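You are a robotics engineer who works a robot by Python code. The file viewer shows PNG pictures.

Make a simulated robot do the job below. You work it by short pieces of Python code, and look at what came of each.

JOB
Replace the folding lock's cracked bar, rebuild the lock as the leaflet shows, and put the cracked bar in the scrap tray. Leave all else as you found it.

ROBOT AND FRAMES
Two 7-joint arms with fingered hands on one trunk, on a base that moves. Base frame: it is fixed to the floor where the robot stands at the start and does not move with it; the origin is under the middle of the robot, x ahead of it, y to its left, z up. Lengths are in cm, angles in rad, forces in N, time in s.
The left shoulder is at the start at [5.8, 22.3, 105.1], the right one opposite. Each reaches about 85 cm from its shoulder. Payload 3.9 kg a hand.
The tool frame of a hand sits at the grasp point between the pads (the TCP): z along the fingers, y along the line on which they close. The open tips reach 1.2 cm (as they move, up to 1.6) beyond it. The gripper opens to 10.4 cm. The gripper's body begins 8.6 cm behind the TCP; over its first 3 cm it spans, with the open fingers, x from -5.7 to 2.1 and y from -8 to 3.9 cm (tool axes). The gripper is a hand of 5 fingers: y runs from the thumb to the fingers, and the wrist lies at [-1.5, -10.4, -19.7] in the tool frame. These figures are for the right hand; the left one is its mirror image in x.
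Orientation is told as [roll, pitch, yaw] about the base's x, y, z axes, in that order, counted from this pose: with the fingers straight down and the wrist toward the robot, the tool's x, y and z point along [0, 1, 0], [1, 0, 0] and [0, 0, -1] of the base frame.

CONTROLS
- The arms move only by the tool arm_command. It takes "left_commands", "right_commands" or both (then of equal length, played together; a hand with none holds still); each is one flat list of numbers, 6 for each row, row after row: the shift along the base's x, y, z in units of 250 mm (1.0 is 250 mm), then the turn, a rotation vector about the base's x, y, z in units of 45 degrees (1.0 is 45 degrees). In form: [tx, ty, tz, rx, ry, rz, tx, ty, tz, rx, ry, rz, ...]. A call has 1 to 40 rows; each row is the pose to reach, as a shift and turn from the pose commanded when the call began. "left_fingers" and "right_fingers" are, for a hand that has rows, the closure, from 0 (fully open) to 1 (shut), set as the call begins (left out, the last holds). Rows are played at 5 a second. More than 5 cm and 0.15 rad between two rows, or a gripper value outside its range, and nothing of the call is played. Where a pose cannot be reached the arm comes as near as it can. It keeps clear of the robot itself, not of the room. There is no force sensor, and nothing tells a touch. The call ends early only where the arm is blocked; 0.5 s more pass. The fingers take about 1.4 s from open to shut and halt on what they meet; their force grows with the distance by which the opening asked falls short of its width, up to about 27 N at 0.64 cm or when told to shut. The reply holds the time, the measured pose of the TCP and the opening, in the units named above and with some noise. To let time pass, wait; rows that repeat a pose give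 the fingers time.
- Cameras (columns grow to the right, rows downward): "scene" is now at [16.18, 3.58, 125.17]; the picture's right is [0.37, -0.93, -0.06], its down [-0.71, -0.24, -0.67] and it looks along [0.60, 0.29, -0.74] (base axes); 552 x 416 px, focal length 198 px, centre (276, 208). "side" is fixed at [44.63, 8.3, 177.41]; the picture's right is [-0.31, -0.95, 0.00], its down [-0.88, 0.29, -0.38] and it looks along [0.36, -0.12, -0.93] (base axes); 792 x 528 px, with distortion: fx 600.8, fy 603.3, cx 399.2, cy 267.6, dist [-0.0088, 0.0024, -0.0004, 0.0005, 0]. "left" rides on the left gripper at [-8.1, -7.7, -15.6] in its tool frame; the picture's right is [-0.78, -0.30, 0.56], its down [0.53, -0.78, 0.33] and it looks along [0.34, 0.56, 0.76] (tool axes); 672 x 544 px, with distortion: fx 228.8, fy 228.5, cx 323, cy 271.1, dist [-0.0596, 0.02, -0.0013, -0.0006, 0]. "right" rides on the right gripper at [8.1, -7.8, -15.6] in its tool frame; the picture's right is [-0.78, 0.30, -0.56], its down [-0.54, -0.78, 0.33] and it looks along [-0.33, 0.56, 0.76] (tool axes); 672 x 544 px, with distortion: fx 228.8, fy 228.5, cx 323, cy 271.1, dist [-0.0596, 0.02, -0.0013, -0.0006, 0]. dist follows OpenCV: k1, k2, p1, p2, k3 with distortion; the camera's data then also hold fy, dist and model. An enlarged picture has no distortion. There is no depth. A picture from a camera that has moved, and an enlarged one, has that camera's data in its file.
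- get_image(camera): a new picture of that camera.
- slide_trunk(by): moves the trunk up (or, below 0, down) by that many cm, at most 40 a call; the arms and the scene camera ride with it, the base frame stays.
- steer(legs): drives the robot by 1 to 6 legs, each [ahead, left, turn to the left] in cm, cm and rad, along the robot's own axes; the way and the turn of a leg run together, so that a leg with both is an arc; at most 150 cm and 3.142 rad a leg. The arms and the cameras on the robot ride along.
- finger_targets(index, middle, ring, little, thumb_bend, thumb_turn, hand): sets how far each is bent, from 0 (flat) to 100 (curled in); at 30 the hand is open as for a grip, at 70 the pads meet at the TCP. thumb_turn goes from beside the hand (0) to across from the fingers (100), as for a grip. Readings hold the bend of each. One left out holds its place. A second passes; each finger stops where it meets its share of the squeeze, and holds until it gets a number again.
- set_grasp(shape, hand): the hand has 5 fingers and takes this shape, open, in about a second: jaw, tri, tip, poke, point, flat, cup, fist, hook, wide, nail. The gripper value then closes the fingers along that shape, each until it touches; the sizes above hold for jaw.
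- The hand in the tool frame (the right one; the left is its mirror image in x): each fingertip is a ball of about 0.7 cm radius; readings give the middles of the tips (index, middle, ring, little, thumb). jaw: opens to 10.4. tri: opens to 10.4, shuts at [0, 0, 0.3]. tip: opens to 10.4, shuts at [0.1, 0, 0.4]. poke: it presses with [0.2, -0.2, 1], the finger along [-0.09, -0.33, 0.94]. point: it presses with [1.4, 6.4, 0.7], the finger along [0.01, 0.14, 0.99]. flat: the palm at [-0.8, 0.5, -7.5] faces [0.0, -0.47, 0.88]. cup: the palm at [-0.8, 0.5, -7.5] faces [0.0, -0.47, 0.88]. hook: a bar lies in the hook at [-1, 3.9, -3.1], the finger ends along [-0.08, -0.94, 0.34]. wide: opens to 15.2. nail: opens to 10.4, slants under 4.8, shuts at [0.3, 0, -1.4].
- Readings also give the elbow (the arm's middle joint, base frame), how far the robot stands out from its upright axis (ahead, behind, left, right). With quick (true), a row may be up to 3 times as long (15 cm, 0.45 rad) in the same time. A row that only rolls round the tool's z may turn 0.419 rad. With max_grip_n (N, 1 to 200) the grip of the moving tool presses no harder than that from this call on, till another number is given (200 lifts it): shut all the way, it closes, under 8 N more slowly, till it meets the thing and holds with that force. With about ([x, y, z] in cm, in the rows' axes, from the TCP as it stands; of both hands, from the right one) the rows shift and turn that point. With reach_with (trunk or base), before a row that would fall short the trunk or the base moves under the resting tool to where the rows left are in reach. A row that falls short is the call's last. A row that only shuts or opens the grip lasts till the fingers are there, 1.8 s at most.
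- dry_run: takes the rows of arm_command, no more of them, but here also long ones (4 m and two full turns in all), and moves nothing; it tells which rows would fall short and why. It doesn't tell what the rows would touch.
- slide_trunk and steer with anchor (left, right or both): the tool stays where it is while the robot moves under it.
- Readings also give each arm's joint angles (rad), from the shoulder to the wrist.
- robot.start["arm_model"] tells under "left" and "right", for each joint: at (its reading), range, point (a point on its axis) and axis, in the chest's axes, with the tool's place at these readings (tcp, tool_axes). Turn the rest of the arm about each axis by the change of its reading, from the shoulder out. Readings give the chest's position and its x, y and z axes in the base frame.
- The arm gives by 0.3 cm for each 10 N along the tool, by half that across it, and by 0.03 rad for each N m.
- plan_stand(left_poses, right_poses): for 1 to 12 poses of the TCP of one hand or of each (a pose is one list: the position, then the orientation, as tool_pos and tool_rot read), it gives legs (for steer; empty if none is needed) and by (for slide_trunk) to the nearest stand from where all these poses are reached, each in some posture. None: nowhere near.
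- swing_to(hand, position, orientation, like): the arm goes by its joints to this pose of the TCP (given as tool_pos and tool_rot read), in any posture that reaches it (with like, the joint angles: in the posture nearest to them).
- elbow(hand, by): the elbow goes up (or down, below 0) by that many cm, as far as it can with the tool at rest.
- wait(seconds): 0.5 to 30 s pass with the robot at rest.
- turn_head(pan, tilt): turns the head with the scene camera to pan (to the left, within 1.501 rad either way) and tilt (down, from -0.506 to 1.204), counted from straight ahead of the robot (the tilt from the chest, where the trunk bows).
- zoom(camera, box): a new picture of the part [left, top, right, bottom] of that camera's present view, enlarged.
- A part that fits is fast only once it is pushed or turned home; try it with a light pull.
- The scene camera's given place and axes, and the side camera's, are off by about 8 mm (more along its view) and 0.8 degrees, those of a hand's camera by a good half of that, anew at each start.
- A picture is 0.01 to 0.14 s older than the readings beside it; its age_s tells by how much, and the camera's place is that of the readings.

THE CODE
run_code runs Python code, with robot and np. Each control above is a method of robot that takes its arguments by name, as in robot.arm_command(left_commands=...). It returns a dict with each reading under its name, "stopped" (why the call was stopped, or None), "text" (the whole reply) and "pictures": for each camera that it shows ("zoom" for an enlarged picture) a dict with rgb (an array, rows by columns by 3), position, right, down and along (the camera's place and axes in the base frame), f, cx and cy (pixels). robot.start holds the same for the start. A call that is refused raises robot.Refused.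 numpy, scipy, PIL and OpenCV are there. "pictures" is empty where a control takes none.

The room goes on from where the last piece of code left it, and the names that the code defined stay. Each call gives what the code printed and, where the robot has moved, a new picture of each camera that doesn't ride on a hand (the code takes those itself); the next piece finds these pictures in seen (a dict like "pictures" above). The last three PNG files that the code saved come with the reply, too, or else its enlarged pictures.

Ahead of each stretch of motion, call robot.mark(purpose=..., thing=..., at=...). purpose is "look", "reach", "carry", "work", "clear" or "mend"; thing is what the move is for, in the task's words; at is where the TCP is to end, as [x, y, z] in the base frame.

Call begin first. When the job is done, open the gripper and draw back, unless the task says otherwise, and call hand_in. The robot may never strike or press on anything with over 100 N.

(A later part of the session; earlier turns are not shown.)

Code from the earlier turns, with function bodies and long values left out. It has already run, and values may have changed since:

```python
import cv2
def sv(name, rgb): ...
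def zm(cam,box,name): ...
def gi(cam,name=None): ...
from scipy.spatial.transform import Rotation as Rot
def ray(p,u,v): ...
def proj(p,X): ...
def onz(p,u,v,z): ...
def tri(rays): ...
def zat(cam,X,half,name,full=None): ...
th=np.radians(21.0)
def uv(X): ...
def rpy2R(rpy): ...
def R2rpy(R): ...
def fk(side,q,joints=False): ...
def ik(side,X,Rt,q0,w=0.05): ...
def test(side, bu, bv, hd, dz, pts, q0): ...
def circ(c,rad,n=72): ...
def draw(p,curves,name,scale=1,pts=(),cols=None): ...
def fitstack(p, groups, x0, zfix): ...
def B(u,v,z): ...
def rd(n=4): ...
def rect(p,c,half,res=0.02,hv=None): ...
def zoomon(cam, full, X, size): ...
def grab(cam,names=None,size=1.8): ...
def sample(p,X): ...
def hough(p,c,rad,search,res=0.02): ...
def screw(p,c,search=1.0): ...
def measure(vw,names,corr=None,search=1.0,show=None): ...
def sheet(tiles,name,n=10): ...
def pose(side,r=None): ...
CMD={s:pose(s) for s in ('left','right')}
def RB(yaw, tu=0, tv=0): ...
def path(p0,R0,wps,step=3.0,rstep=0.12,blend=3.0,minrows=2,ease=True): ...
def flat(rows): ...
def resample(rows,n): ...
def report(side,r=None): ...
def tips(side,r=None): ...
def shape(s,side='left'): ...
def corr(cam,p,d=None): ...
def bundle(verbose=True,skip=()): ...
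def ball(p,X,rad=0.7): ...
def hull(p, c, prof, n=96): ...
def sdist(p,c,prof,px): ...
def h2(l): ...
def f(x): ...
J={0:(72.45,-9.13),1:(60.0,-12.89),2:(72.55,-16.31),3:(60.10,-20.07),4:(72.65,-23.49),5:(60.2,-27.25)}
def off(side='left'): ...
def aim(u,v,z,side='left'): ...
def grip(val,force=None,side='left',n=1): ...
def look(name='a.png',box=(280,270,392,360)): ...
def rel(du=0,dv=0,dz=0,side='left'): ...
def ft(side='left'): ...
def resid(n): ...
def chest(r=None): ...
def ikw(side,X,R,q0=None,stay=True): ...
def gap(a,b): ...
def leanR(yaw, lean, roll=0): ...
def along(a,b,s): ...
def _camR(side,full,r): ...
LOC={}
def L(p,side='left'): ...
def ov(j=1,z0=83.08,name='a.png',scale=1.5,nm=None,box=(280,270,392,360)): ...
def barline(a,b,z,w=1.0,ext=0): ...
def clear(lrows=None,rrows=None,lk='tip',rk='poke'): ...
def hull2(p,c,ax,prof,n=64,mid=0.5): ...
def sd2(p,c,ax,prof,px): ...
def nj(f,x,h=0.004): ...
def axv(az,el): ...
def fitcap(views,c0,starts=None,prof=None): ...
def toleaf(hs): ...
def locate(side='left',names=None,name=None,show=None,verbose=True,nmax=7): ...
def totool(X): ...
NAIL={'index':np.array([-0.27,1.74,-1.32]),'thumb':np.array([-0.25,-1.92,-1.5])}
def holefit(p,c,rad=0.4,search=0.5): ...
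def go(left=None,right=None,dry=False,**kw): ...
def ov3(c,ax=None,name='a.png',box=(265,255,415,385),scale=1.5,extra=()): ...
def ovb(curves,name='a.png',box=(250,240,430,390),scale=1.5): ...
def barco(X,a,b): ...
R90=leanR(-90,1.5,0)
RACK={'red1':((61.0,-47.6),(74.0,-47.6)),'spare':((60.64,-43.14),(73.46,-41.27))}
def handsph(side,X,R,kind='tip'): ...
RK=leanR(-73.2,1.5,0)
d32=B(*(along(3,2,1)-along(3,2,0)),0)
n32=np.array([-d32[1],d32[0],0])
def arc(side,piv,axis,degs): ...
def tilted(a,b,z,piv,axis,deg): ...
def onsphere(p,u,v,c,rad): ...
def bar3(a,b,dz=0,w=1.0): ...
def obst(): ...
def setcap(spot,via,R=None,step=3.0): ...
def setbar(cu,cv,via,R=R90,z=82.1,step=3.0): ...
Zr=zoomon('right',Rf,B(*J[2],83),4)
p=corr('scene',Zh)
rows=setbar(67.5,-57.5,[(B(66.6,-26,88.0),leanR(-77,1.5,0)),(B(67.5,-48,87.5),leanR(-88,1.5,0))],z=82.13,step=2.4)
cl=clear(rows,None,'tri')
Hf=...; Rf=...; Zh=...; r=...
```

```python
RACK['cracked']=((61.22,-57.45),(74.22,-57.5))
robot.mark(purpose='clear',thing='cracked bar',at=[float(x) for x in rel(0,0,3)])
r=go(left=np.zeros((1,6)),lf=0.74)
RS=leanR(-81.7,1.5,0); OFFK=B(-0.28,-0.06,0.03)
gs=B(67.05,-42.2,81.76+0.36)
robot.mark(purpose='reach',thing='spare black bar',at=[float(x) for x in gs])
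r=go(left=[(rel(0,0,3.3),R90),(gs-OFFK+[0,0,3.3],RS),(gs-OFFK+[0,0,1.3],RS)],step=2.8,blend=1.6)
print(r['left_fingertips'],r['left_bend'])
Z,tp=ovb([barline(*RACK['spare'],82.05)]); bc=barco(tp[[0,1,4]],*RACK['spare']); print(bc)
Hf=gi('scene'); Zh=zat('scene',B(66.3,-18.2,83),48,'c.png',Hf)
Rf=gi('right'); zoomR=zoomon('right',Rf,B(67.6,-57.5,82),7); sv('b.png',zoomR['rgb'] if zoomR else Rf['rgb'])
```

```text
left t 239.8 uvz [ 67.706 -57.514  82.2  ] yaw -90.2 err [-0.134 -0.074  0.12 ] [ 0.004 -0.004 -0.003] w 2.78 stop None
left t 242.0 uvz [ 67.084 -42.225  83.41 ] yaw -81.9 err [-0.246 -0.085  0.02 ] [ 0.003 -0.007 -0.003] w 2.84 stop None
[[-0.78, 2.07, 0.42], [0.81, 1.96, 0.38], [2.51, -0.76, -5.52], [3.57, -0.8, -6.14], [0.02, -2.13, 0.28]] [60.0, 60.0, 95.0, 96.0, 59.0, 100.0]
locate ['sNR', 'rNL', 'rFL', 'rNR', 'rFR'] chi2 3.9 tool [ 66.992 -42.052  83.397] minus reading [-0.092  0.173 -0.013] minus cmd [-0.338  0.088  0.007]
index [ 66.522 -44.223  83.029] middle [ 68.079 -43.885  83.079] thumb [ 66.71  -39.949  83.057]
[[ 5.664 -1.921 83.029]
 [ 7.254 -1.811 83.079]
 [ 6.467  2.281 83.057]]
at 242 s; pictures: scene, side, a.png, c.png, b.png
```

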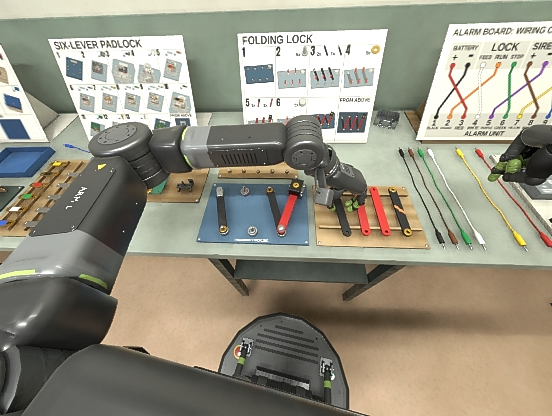

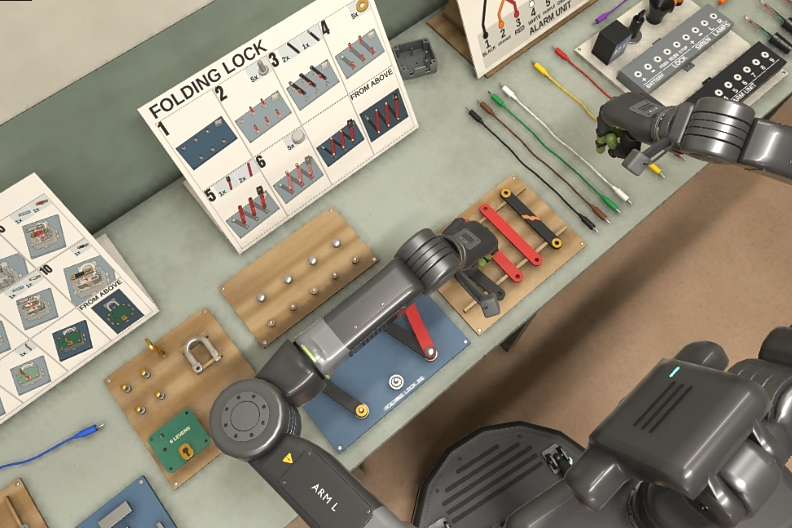

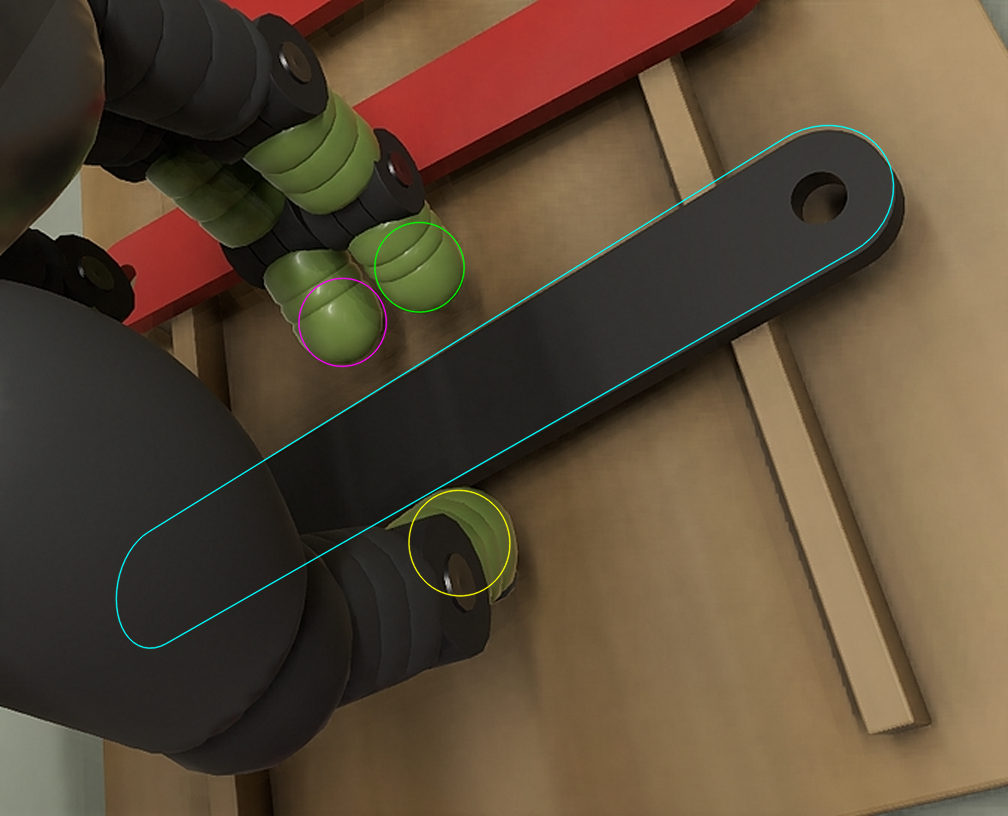

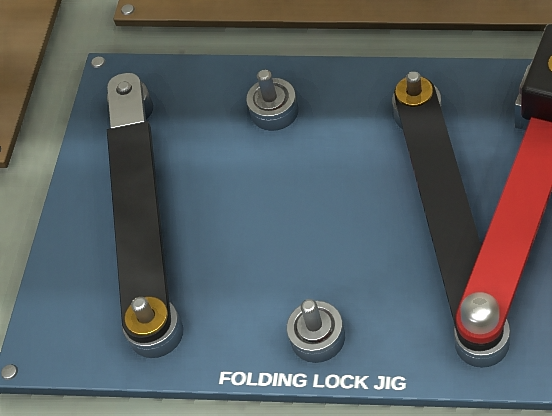

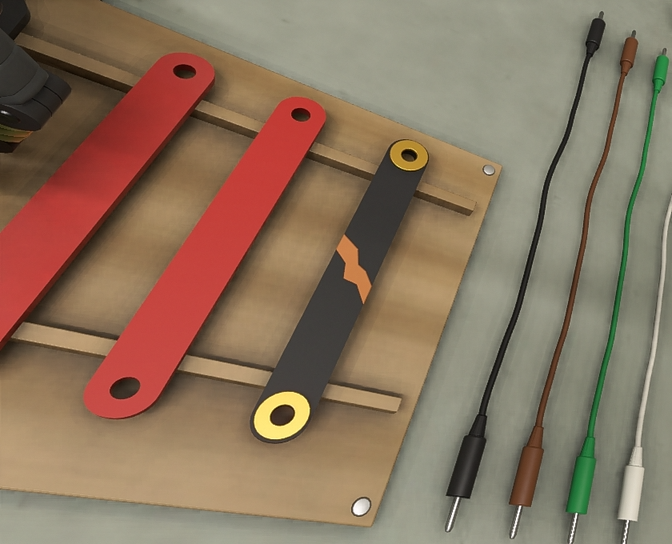

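```python
ims=[]
for j in (2,3):
    Zj=zat('scene',B(*J[j],82.7),8,'c.png',Hf); p=corr('scene',Zj)
    draw(p,[circ(B(*J[j],83.63),0.24),circ(B(*J[j],81.88),1.19),circ(B(*J[j],81.85),0.35)],'c.png',1.0); ims.append(cv2.imread('c.png'))
cv2.imwrite('c.png',np.hstack(ims))
a_,b_=[B(*x,0) for x in RACK['spare']]; ds=(b_-a_)/np.linalg.norm(b_-a_); ns=np.array([-ds[1],ds[0],0])
r=go(left=[(CMD['left'][0]-0.15*ns+0.06*ds+[0,0,-1.3],RS)],minrows=3)
Xt,Rt=locate(); dz=81.76+0.37-Xt[2]; print('dz',dz)
r=go(left=[(rel(0,0,dz if abs(dz)>0.06 else 0),RS)],lf=0.87,grip=5,minrows=3)
print(r['left_fingertips'],r['left_bend'])
Z,tp=ovb([barline(*RACK['spare'],82.05)],'b.png'); bc=barco(tp[[0,1,4]],*RACK['spare']); print(bc)
```

```text
left t 243.1 uvz [ 67.198 -42.29   82.17 ] yaw -82.0 err [-0.213 -0.011  0.08 ] [ 0.002 -0.008 -0.004] w 2.84 stop None
locate ['sNR', 'rNL', 'sFR', 'rFL', 'rNR', 'rFR'] chi2 8.7 tool [ 67.131 -42.195  82.099] minus reading [-0.066  0.096 -0.071] minus cmd [-0.28   0.085  0.009]
dz 0.031495549151273394
left t 244.6 uvz [ 67.198 -42.344  82.19 ] yaw -81.8 err [-0.213 -0.064  0.1  ] [ 0.004 -0.007 -0.001] w 2.1 stop None
[[-0.9, 1.62, 0.33], [0.88, 1.68, 0.27], [2.54, -0.66, -6.16], [3.56, -0.77, -6.84], [0.02, -1.62, 0.2]] [64.0, 64.0, 100.0, 100.0, 62.0, 100.0]
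locate ['sNR', 'rNL', 'sFR', 'rFL', 'rNR'] chi2 7.9 tool [ 67.137 -42.247  82.117] minus reading [-0.062  0.097 -0.073] minus cmd [-0.274  0.032  0.027]
index [ 66.481 -43.988  81.825] middle [ 68.251 -43.79   81.9  ] thumb [ 66.927 -40.647  81.873]
[[ 5.658 -1.682 81.825]
 [ 7.437 -1.742 81.9  ]
 [ 6.581  1.559 81.873]]
at 245 s; pictures: scene, side, c.png, b.png
```

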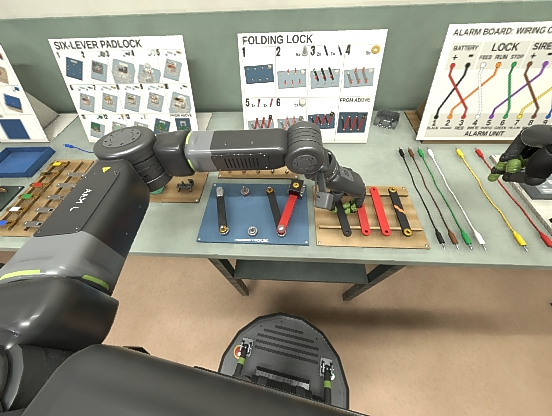

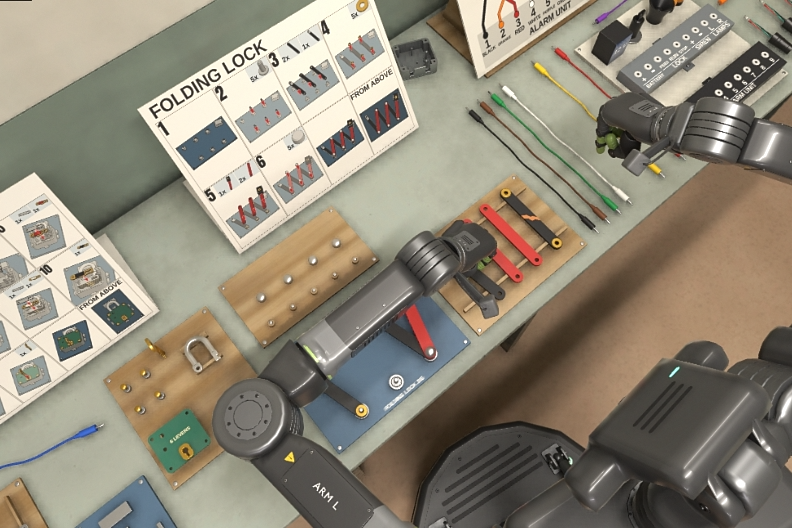

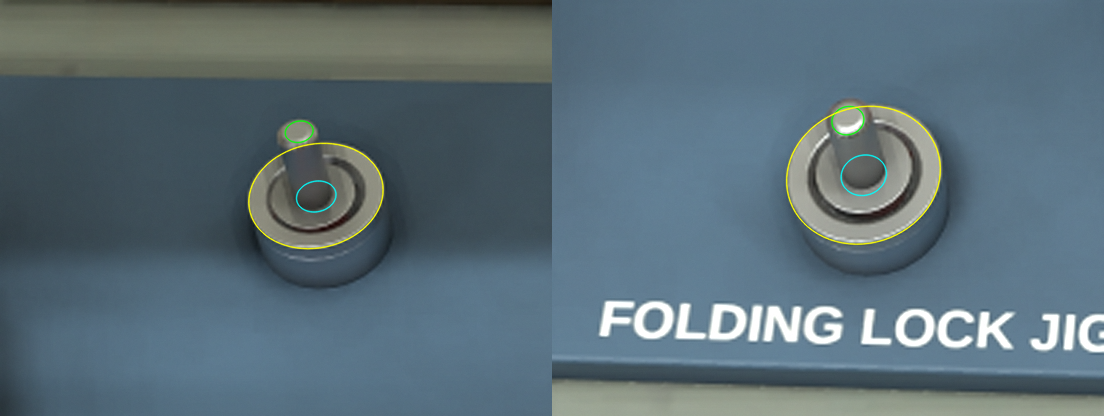

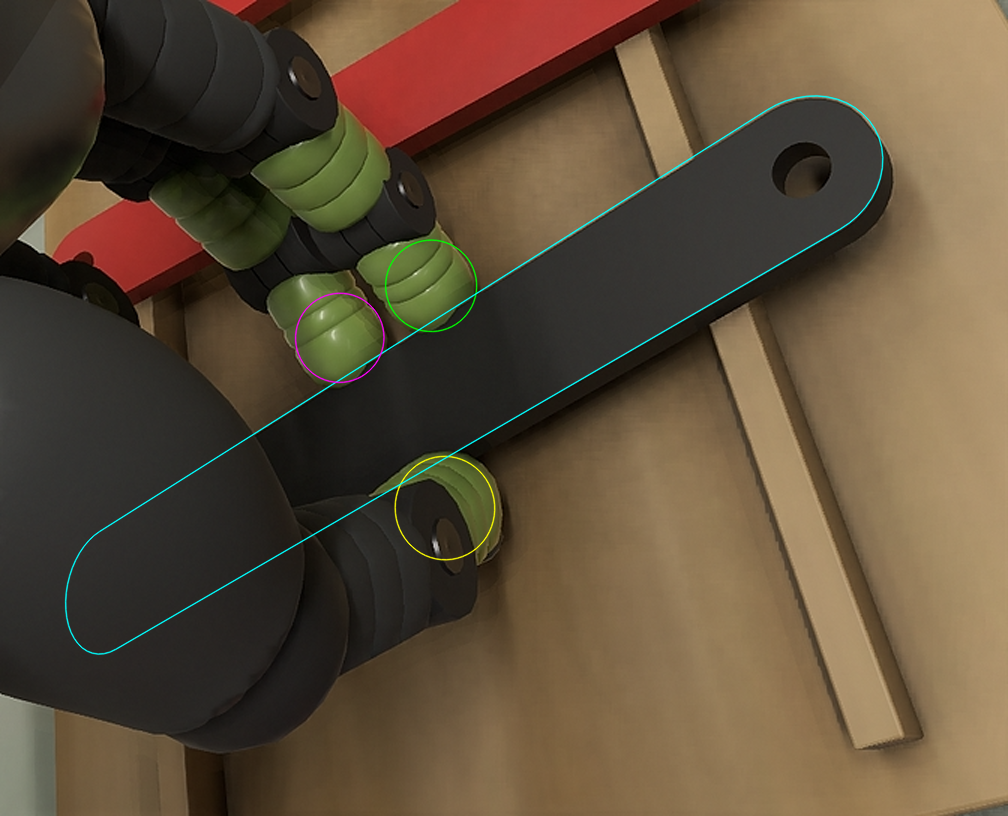

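```python
Z0=look('b.png',(250,240,430,390))
robot.mark(purpose='carry',thing='spare black bar',at=[float(x) for x in B(*along(3,2,6.5),82.5)])
r=go(left=[(rel(0,0,2.0),RS)],minrows=4)
print(r['left_fingertips'],r['left_bend'])
Z,tp=ovb([barline(*RACK['spare'],84.05)]); bc=barco(tp[[0,1,4]],*RACK['spare']); print(bc)
Hf=gi('scene'); Zh=zat('scene',B(66,-42,84),42,'c.png',Hf); p=corr('scene',Zh); draw(p,[barline(*RACK['spare'],84.05)],'c.png',1.5)
```

```text
left t 245.8 uvz [ 67.208 -42.348  84.3  ] yaw -81.8 err [-0.203 -0.068  0.21 ] [ 0.003 -0.007 -0.002] w 2.11 stop None
[[-0.9, 1.62, 0.33], [0.88, 1.68, 0.27], [2.51, -0.64, -6.42], [3.64, -0.61, -6.92], [0.02, -1.62, 0.2]] [64.0, 64.0, 100.0, 100.0, 62.0, 100.0]
locate ['sNR', 'rNL', 'sFR', 'rFL', 'bNR', 'rNR', 'rFR'] chi2 4.9 tool [ 67.142 -42.228  84.167] minus reading [-0.066  0.12  -0.133] minus cmd [-0.269  0.052  0.077]
index [ 66.488 -43.969  83.877] middle [ 68.257 -43.771  83.953] thumb [ 66.932 -40.628  83.92 ]
[[ 5.667 -1.664 83.877]
 [ 7.446 -1.723 83.953]
 [ 6.589  1.578 83.92 ]]
at 246 s; pictures: scene, side, b.png, a.png, c.png
```

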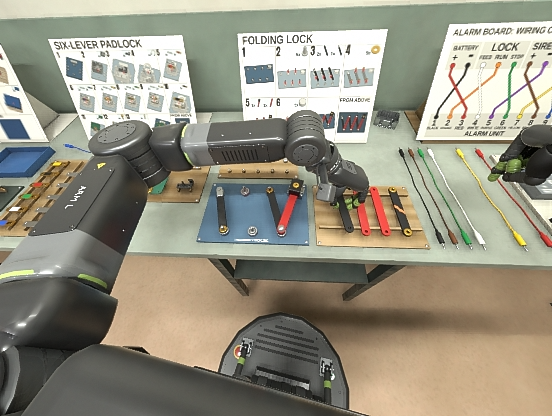

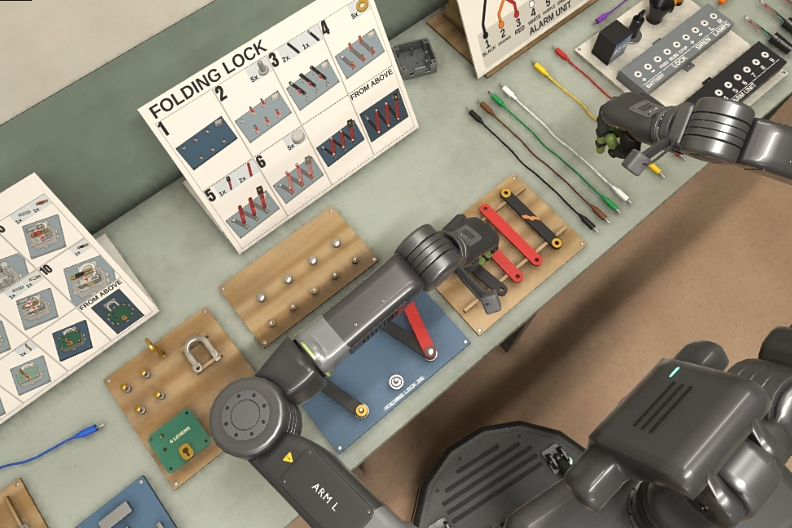

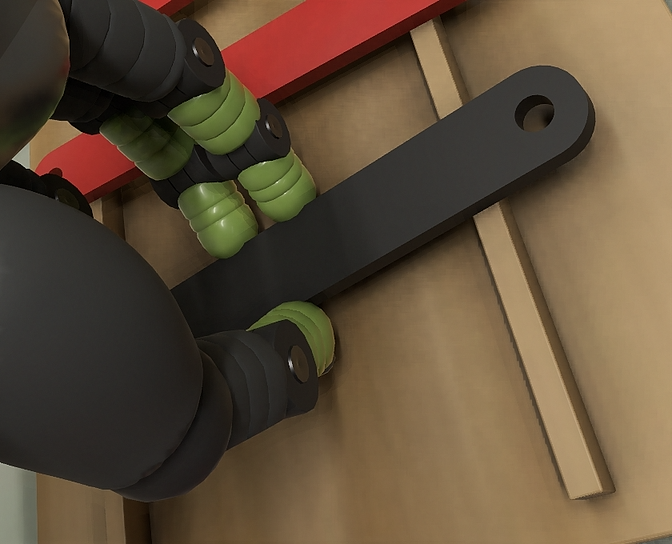

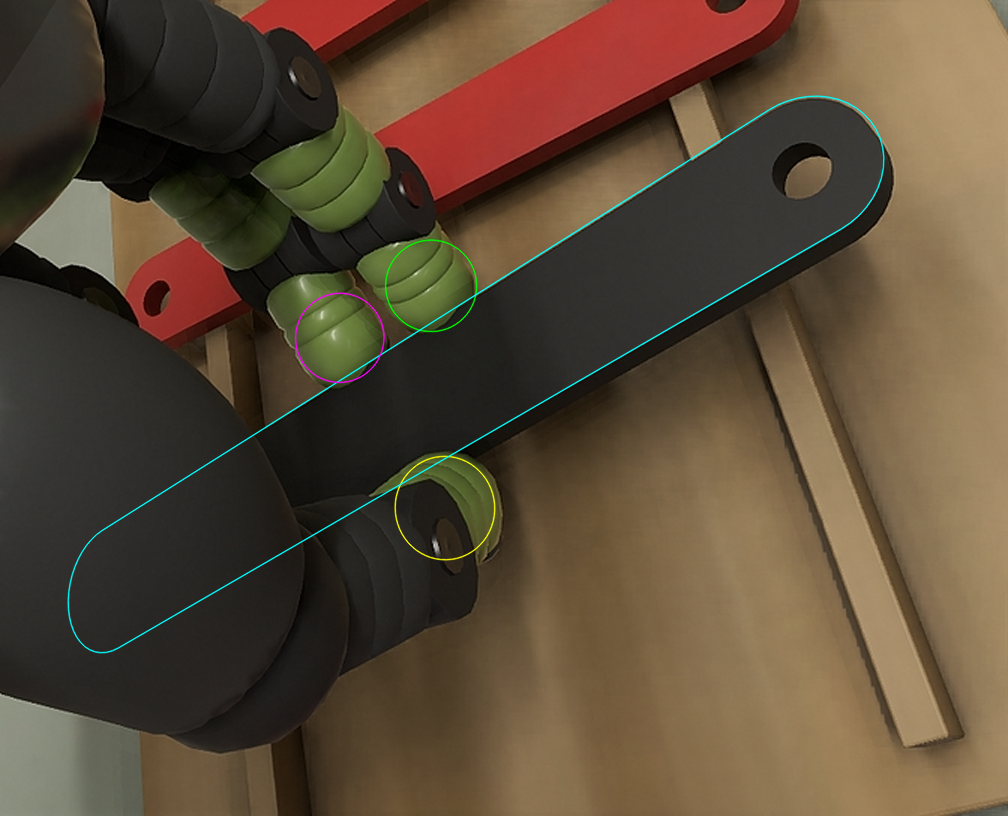

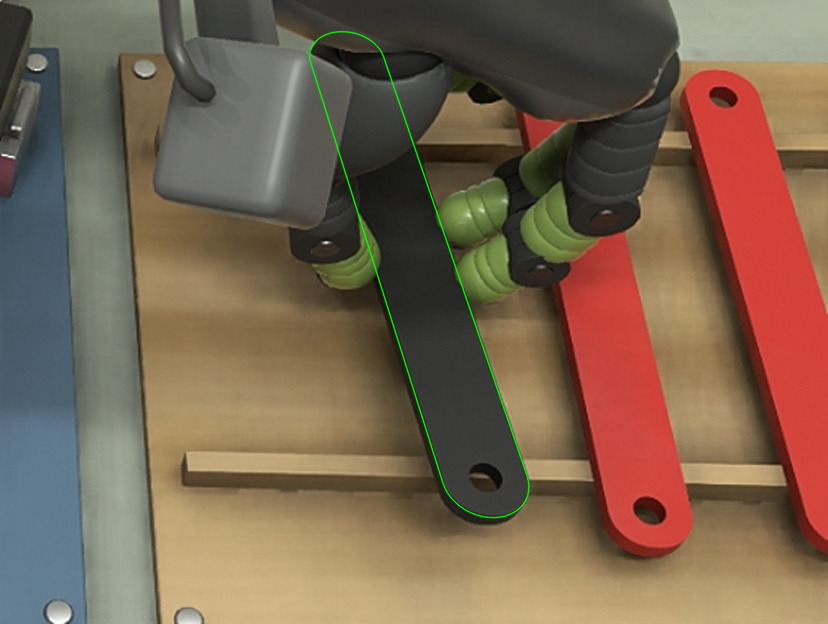

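```python
Xt,Rt=LOC['left_tool']
def inhand(a,b,z): 
    Xt,Rt=LOC['left_tool']; return [Rt.T@(B(*h,z)-Xt) for h in (a,b)]
HT=inhand(*RACK['spare'],84.06); print(HT)
def barpose(HT,A,Bq,R0):
    # tool pose that puts the in-hand holes on A (near) and Bq (far), least turn from R0
    d0=R0@(HT[1]-HT[0]); d0/=np.linalg.norm(d0); d1=(Bq-A)/np.linalg.norm(Bq-A)
    dy=np.arctan2(d1[1],d1[0])-np.arctan2(d0[1],d0[0]); R=Rot.from_rotvec([0,0,dy]).as_matrix()@R0
    d0=R@(HT[1]-HT[0]); d0/=np.linalg.norm(d0); R=Rot.from_rotvec(np.cross(d0,d1)).as_matrix()@R
    return (A+Bq)/2-R@(HT[0]+HT[1])/2,R
X,R=barpose(HT,B(*J[3],84.55),B(*J[2],84.55),Rt)
dR=CMD['left'][1]@Rt.T; Rc=dR@R   # keep the present command-minus-actual turn
OFF=B(-0.22,0.05,0.08); tg=X-OFF; print(uv(tg),np.degrees(R2rpy(Rc)-[0,0,th]))
r=go(left=[(rel(0,1,3.8),RS),(B(66.8,-27,88.2),leanR(-76,1.5,0)),(tg+[0,0,2.5],Rc),(tg,Rc)],step=2.8,blend=2.0)
print(r['left_fingertips'],r['left_bend'])
def chk(HT,ja,jb,zt=83.63,name='a.png',hname='c.png'):
    Xt,Rt=locate(); H=[Rt@h+Xt for h in HT]
    print('holes',[barco(h,J[ja],J[jb])[0] for h in H])
    Z=look(name,(270,235,440,372)); p=L(Z)
    draw(p,[bar3(*H),circ(H[0],0.4),circ(B(*J[ja],zt),0.24),circ(B(*J[ja],81.88),1.19)],name,1.7)
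    Hf=gi('scene'); Zh=zat('scene',(H[0]*0.65+H[1]*0.35),30,hname,Hf); p=corr('scene',Zh)
    draw(p,[bar3(*H),circ(H[0],0.4),circ(B(*J[ja],zt),0.24),circ(B(*J[ja],81.88),1.19)],hname,1.8)
    return H,Z,Zh
H,Z,Zh=chk(HT,3,2)
```

```text
[array([-6.566, -0.033,  0.054]), array([ 6.389, -0.044,  0.156])]
[ 66.639 -18.249  84.577] [  0.03   -1.435 -73.195]
left t 248.8 uvz [ 66.468 -18.241  84.74 ] yaw -73.1 err [-0.172  0.007  0.163] [ 0.002 -0.001  0.001] w 2.11 stop None
[[-0.9, 1.62, 0.33], [0.88, 1.68, 0.27], [2.51, -0.64, -6.42], [3.64, -0.61, -6.92], [0.02, -1.62, 0.2]] [64.0, 64.0, 100.0, 100.0, 62.0, 100.0]
locate ['sNL', 'sFL', 'sNR', 'bNL', 'rNL'] chi2 2.7 tool [ 66.406 -18.09   84.607] minus reading [-0.061  0.152 -0.133] minus cmd [-0.233  0.159  0.031]
holes [array([ 0.043,  0.095, 84.547]), array([12.998,  0.122, 84.456])]
at 249 s; pictures: scene, side, a.png, c.png
```

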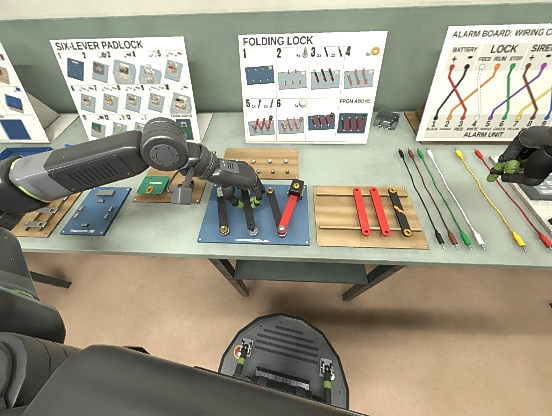

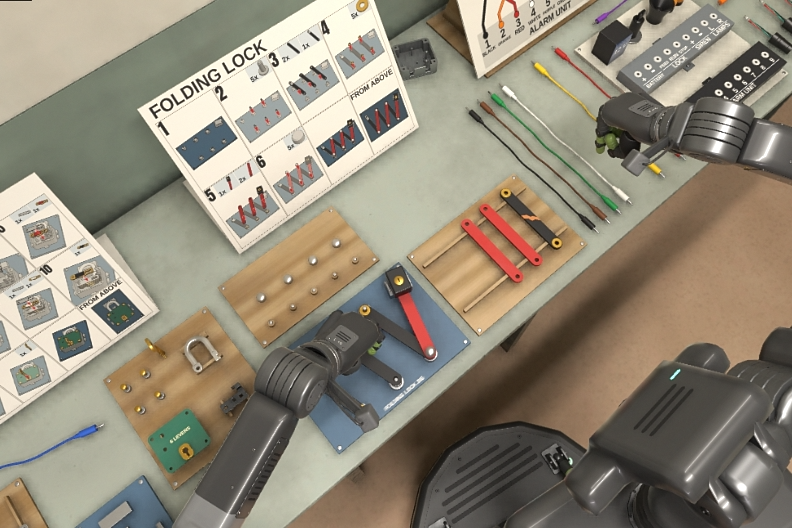

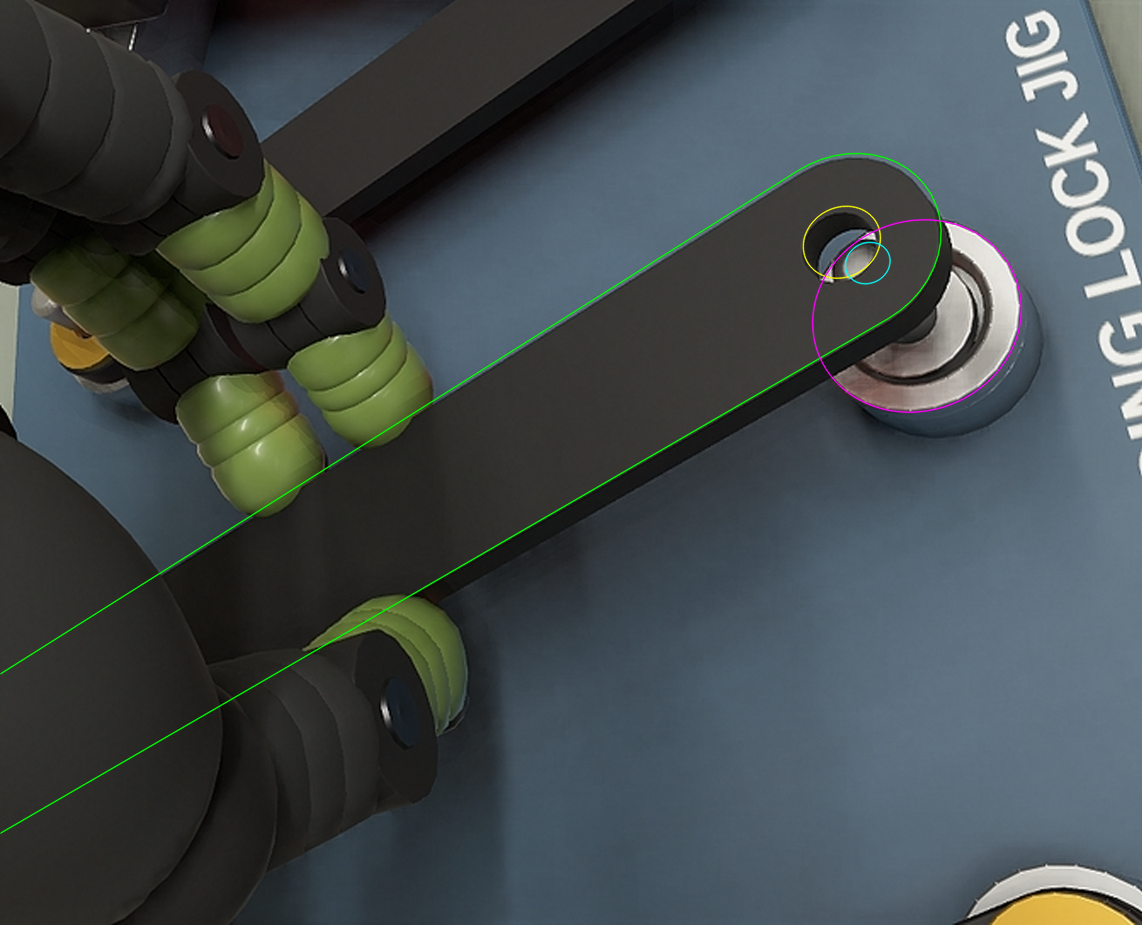

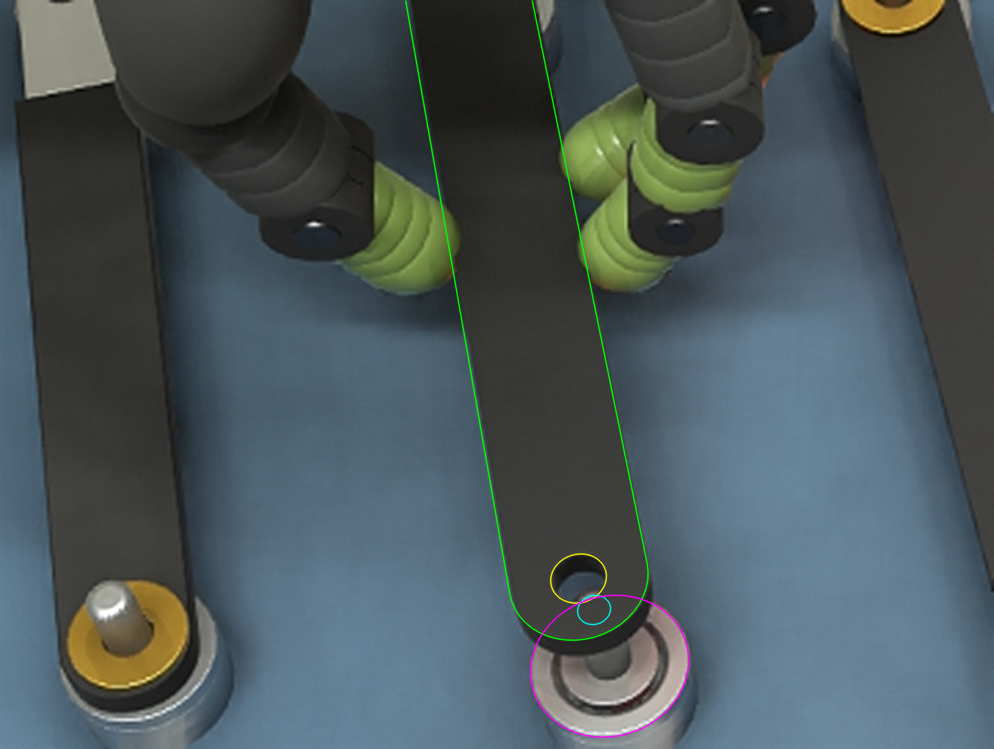

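```python
def holes(HT,ja,jb):
    Xt,Rt=locate(); H=np.array([Rt@h+Xt for h in HT]); b=barco(H,J[ja],J[jb]); b[1,0]-=np.linalg.norm(np.array(J[ja])-J[jb]); print('hole errors',b.round(3).tolist()); return b
r=go(left=[(CMD['left'][0]-0.12*n32-0.02*d32+[0,0,-0.22],Rc)],minrows=2)
b=holes(HT,3,2)
if np.abs(b[:,:2]).max()<0.09:
    r=go(left=[(rel(0,0,-0.75),Rc)],minrows=4)
H,Z,Zh=chk(HT,3,2)
```

```text
left t 249.5 uvz [ 66.463 -18.422  84.41 ] yaw -73.1 err [-0.192 -0.052  0.053] [0.003 0.    0.001] w 2.11 stop None
dropped sFR
locate ['sNL', 'sNR', 'sFL', 'rNL', 'bNL'] chi2 2.9 tool [ 66.398 -18.351  84.413] minus reading [-0.064  0.07   0.003] minus cmd [-0.257  0.018  0.057]
hole errors [[-0.04, -0.155, 84.356], [-0.09, -0.123, 84.259]]
dropped sFR
locate ['sNL', 'sNR', 'sFL', 'rNL', 'bNL'] chi2 2.9 tool [ 66.398 -18.351  84.413] minus reading [-0.064  0.071  0.003] minus cmd [-0.257  0.018  0.057]
holes [array([-0.04 , -0.155, 84.356]), array([12.915, -0.123, 84.259])]
at 249 s; pictures: scene, side, a.png, c.png
```

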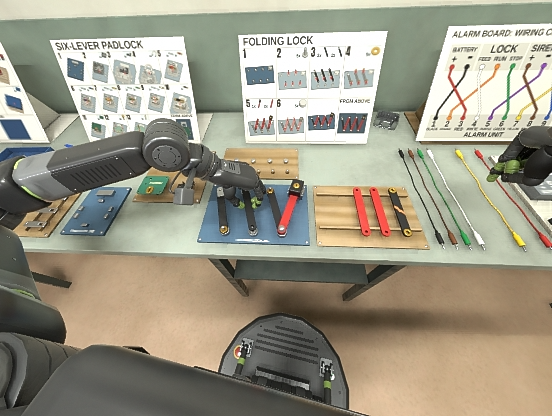

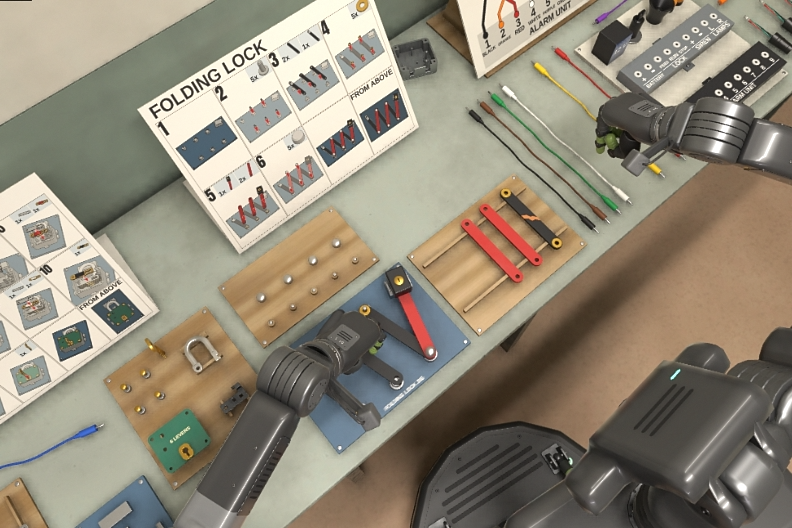

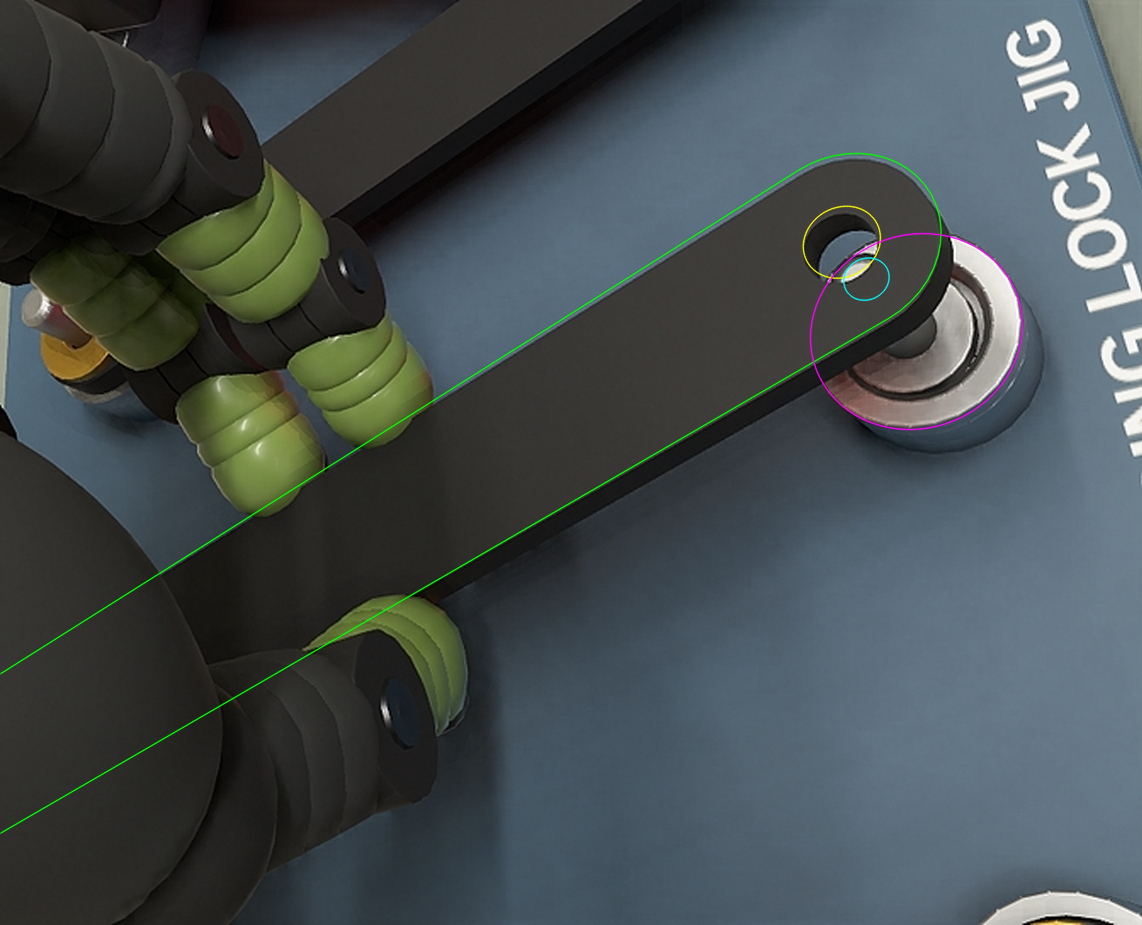

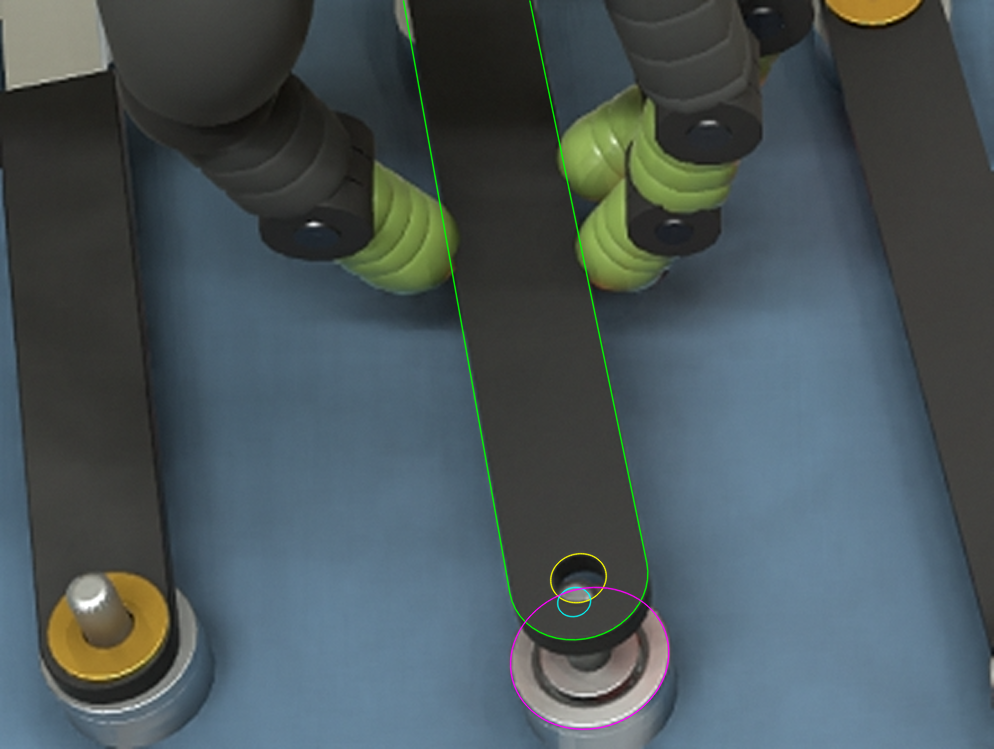

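```python
r=go(left=[(CMD['left'][0]+0.1*n32+0.05*d32+[0,0,-0.06],Rc)],minrows=1)
b=holes(HT,3,2)
if np.abs(b[:,:2]).max()<0.11:
    r=go(left=[(rel(0,0,-0.7),Rc)],minrows=4)
H,Z,Zh=chk(HT,3,2)
```

```text
left t 249.9 uvz [ 66.495 -18.198  84.37 ] yaw -73.1 err [-0.179  0.061  0.073] [-0.001 -0.002  0.002] w 2.11 stop None
locate ['sNL', 'sFL', 'sNR', 'bNL', 'rNL'] chi2 3.3 tool [ 66.487 -18.18   84.369] minus reading [-0.008  0.019 -0.001] minus cmd [-0.187  0.079  0.072]
hole errors [[0.095, -0.015, 84.305], [0.045, 0.013, 84.221]]
left t 251.1 uvz [ 66.658 -18.304  83.65 ] yaw -73.2 err [-0.016 -0.044  0.053] [ 0.001 -0.001  0.   ] w 2.11 stop None
locate ['sNL', 'sFL', 'sNR', 'rNL', 'bNL'] chi2 1.8 tool [ 66.431 -18.248  83.691] minus reading [-0.227  0.055  0.041] minus cmd [-0.243  0.011  0.094]
holes [array([ 0.021, -0.063, 83.624]), array([12.977, -0.038, 83.546])]
at 251 s; pictures: scene, side, a.png, c.png
```

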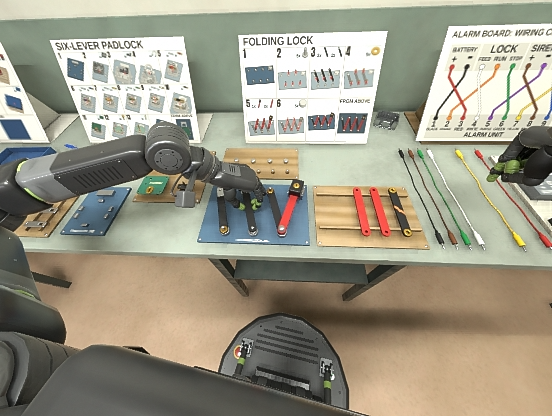

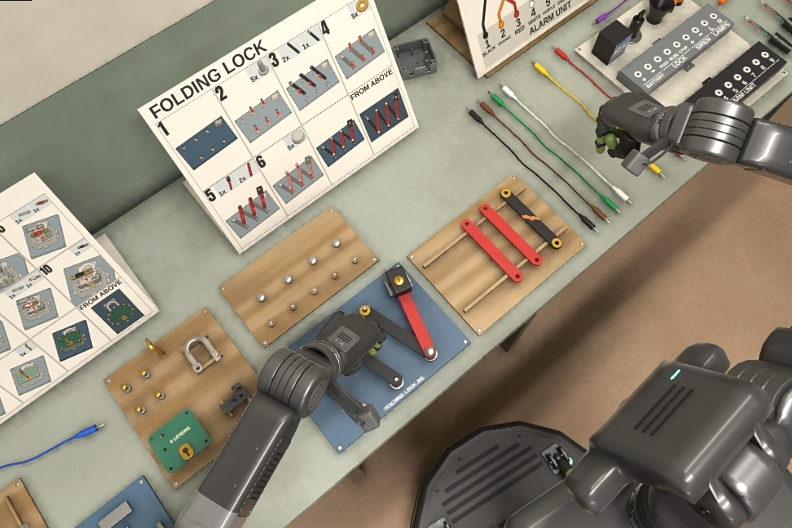

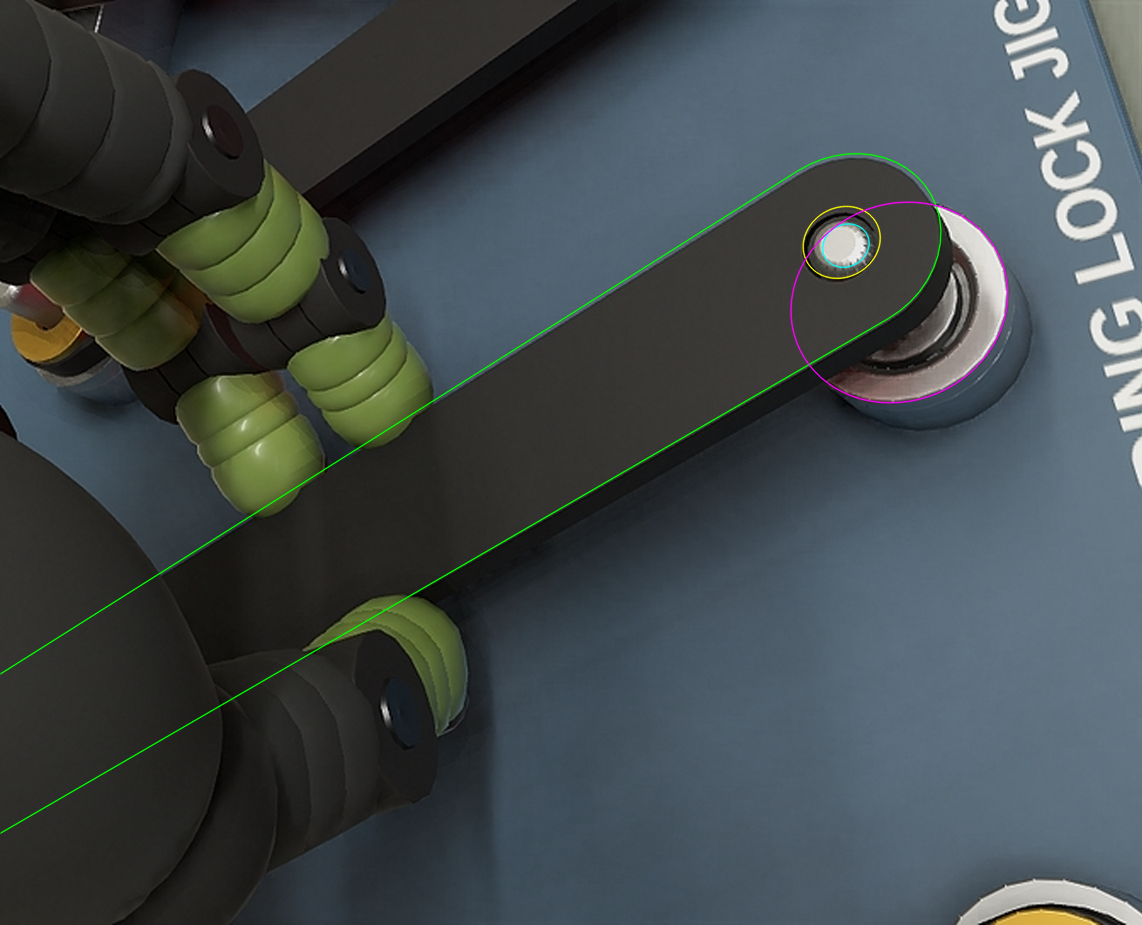

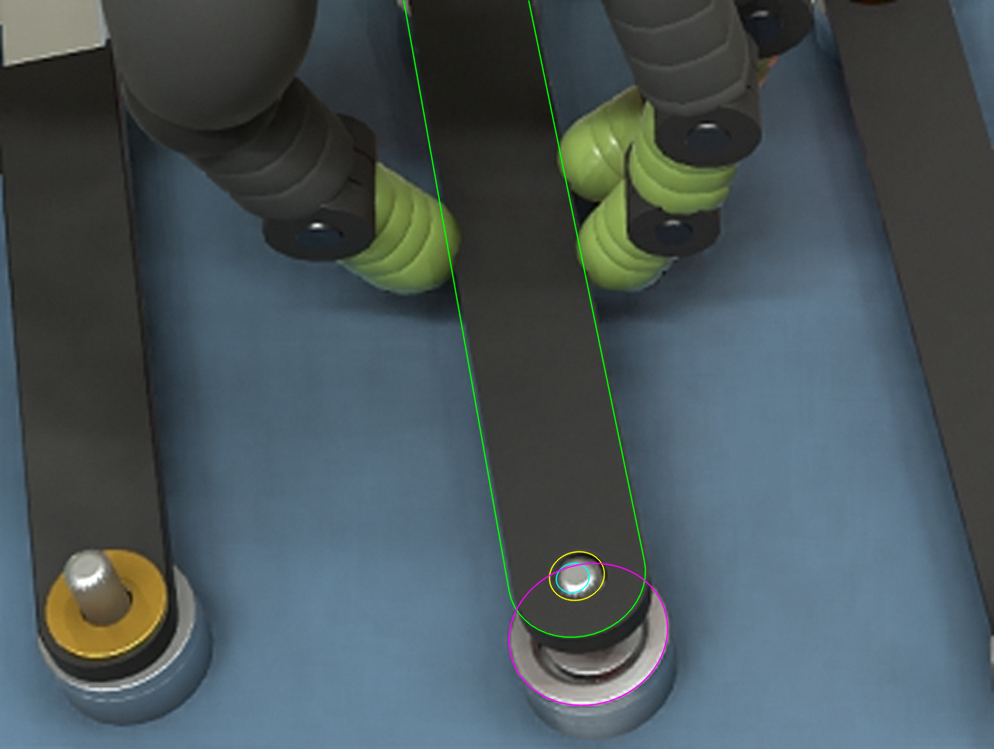

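```python
r=go(left=[(CMD['left'][0]+0.03*n32+[0,0,-1.22],Rc)],minrows=4)
b=holes(HT,3,2)
Z=look('b.png',(270,235,440,372))
robot.mark(purpose='clear',thing='spare black bar',at=[float(x) for x in rel(0,0,3)])
r=go(left=np.zeros((1,6)),lf=0.72)
Z,tp=ovb([barline(J[3],J[2],82.38)])
print(NAIL)
for psi in (-30,-38,-45):
    for X in (B(61.22,-57.45,81.5),B(74.22,-57.5,81.5)):
        q,e,mg,pts=ikw('left',X,leanR(psi,0,0)); print(psi,uv(X),'%.2f %.2f'%(e,mg),np.round(q,2),'gap',round(gap(handsph('left',X,leanR(psi,0,0)),handsph('right',*CMD['right'],'poke')),1))
```

```text
left t 252.3 uvz [ 66.491 -18.154  82.71 ] yaw -73.2 err [-0.175  0.077  0.333] [ 0.002 -0.001  0.   ] w 2.12 stop None
dropped rFL
locate ['sFL', 'sNR', 'rNL', 'bNL'] chi2 2.4 tool [ 66.42  -18.2    82.585] minus reading [-0.07  -0.046 -0.125] minus cmd [-0.245  0.031  0.208]
hole errors [[0.025, -0.025, 82.514], [-0.025, 0.023, 82.444]]
left t 253.6 uvz [ 66.374 -18.345  82.55 ] yaw -73.2 err [-0.291 -0.114  0.173] [ 0. -0. -0.] w 2.75 stop None
dropped rFL
locate ['sNL', 'sFL', 'sNR', 'bNL', 'rNL'] chi2 2.6 tool [ 66.412 -18.153  82.482] minus reading [ 0.038  0.192 -0.068] minus cmd [-0.253  0.077  0.106]
index [ 66.112 -20.364  82.16 ] middle [ 67.823 -19.907  82.184] thumb [ 65.787 -16.022  82.098]
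{'index': array([-0.27,  1.74, -1.32]), 'thumb': array([-0.25, -1.92, -1.5 ])}
-30 [ 61.22 -57.45  81.5 ] 0.00 0.14 [ 1.66 -0.27 -1.63  1.48  0.86 -1.41  1.44] gap 5.9
-30 [ 74.22 -57.5   81.5 ] 0.00 0.15 [ 1.61 -0.25 -1.53  1.07  0.89 -1.21  1.04] gap 2.9
-38 [ 61.22 -57.45  81.5 ] 0.00 0.18 [ 1.64 -0.22 -1.61  1.51  0.86 -1.34  1.29] gap 6.2
-38 [ 74.22 -57.5   81.5 ] 0.00 0.19 [ 1.6  -0.22 -1.51  1.09  0.93 -1.14  0.88] gap 4.5
-45 [ 61.22 -57.45  81.5 ] 0.00 0.21 [ 1.62 -0.19 -1.59  1.52  0.87 -1.28  1.16] gap 6.4
-45 [ 74.22 -57.5   81.5 ] 0.00 0.21 [ 1.59 -0.19 -1.5   1.09  0.99 -1.09  0.73] gap 5.9
at 254 s; pictures: scene, side, b.png, a.png
```

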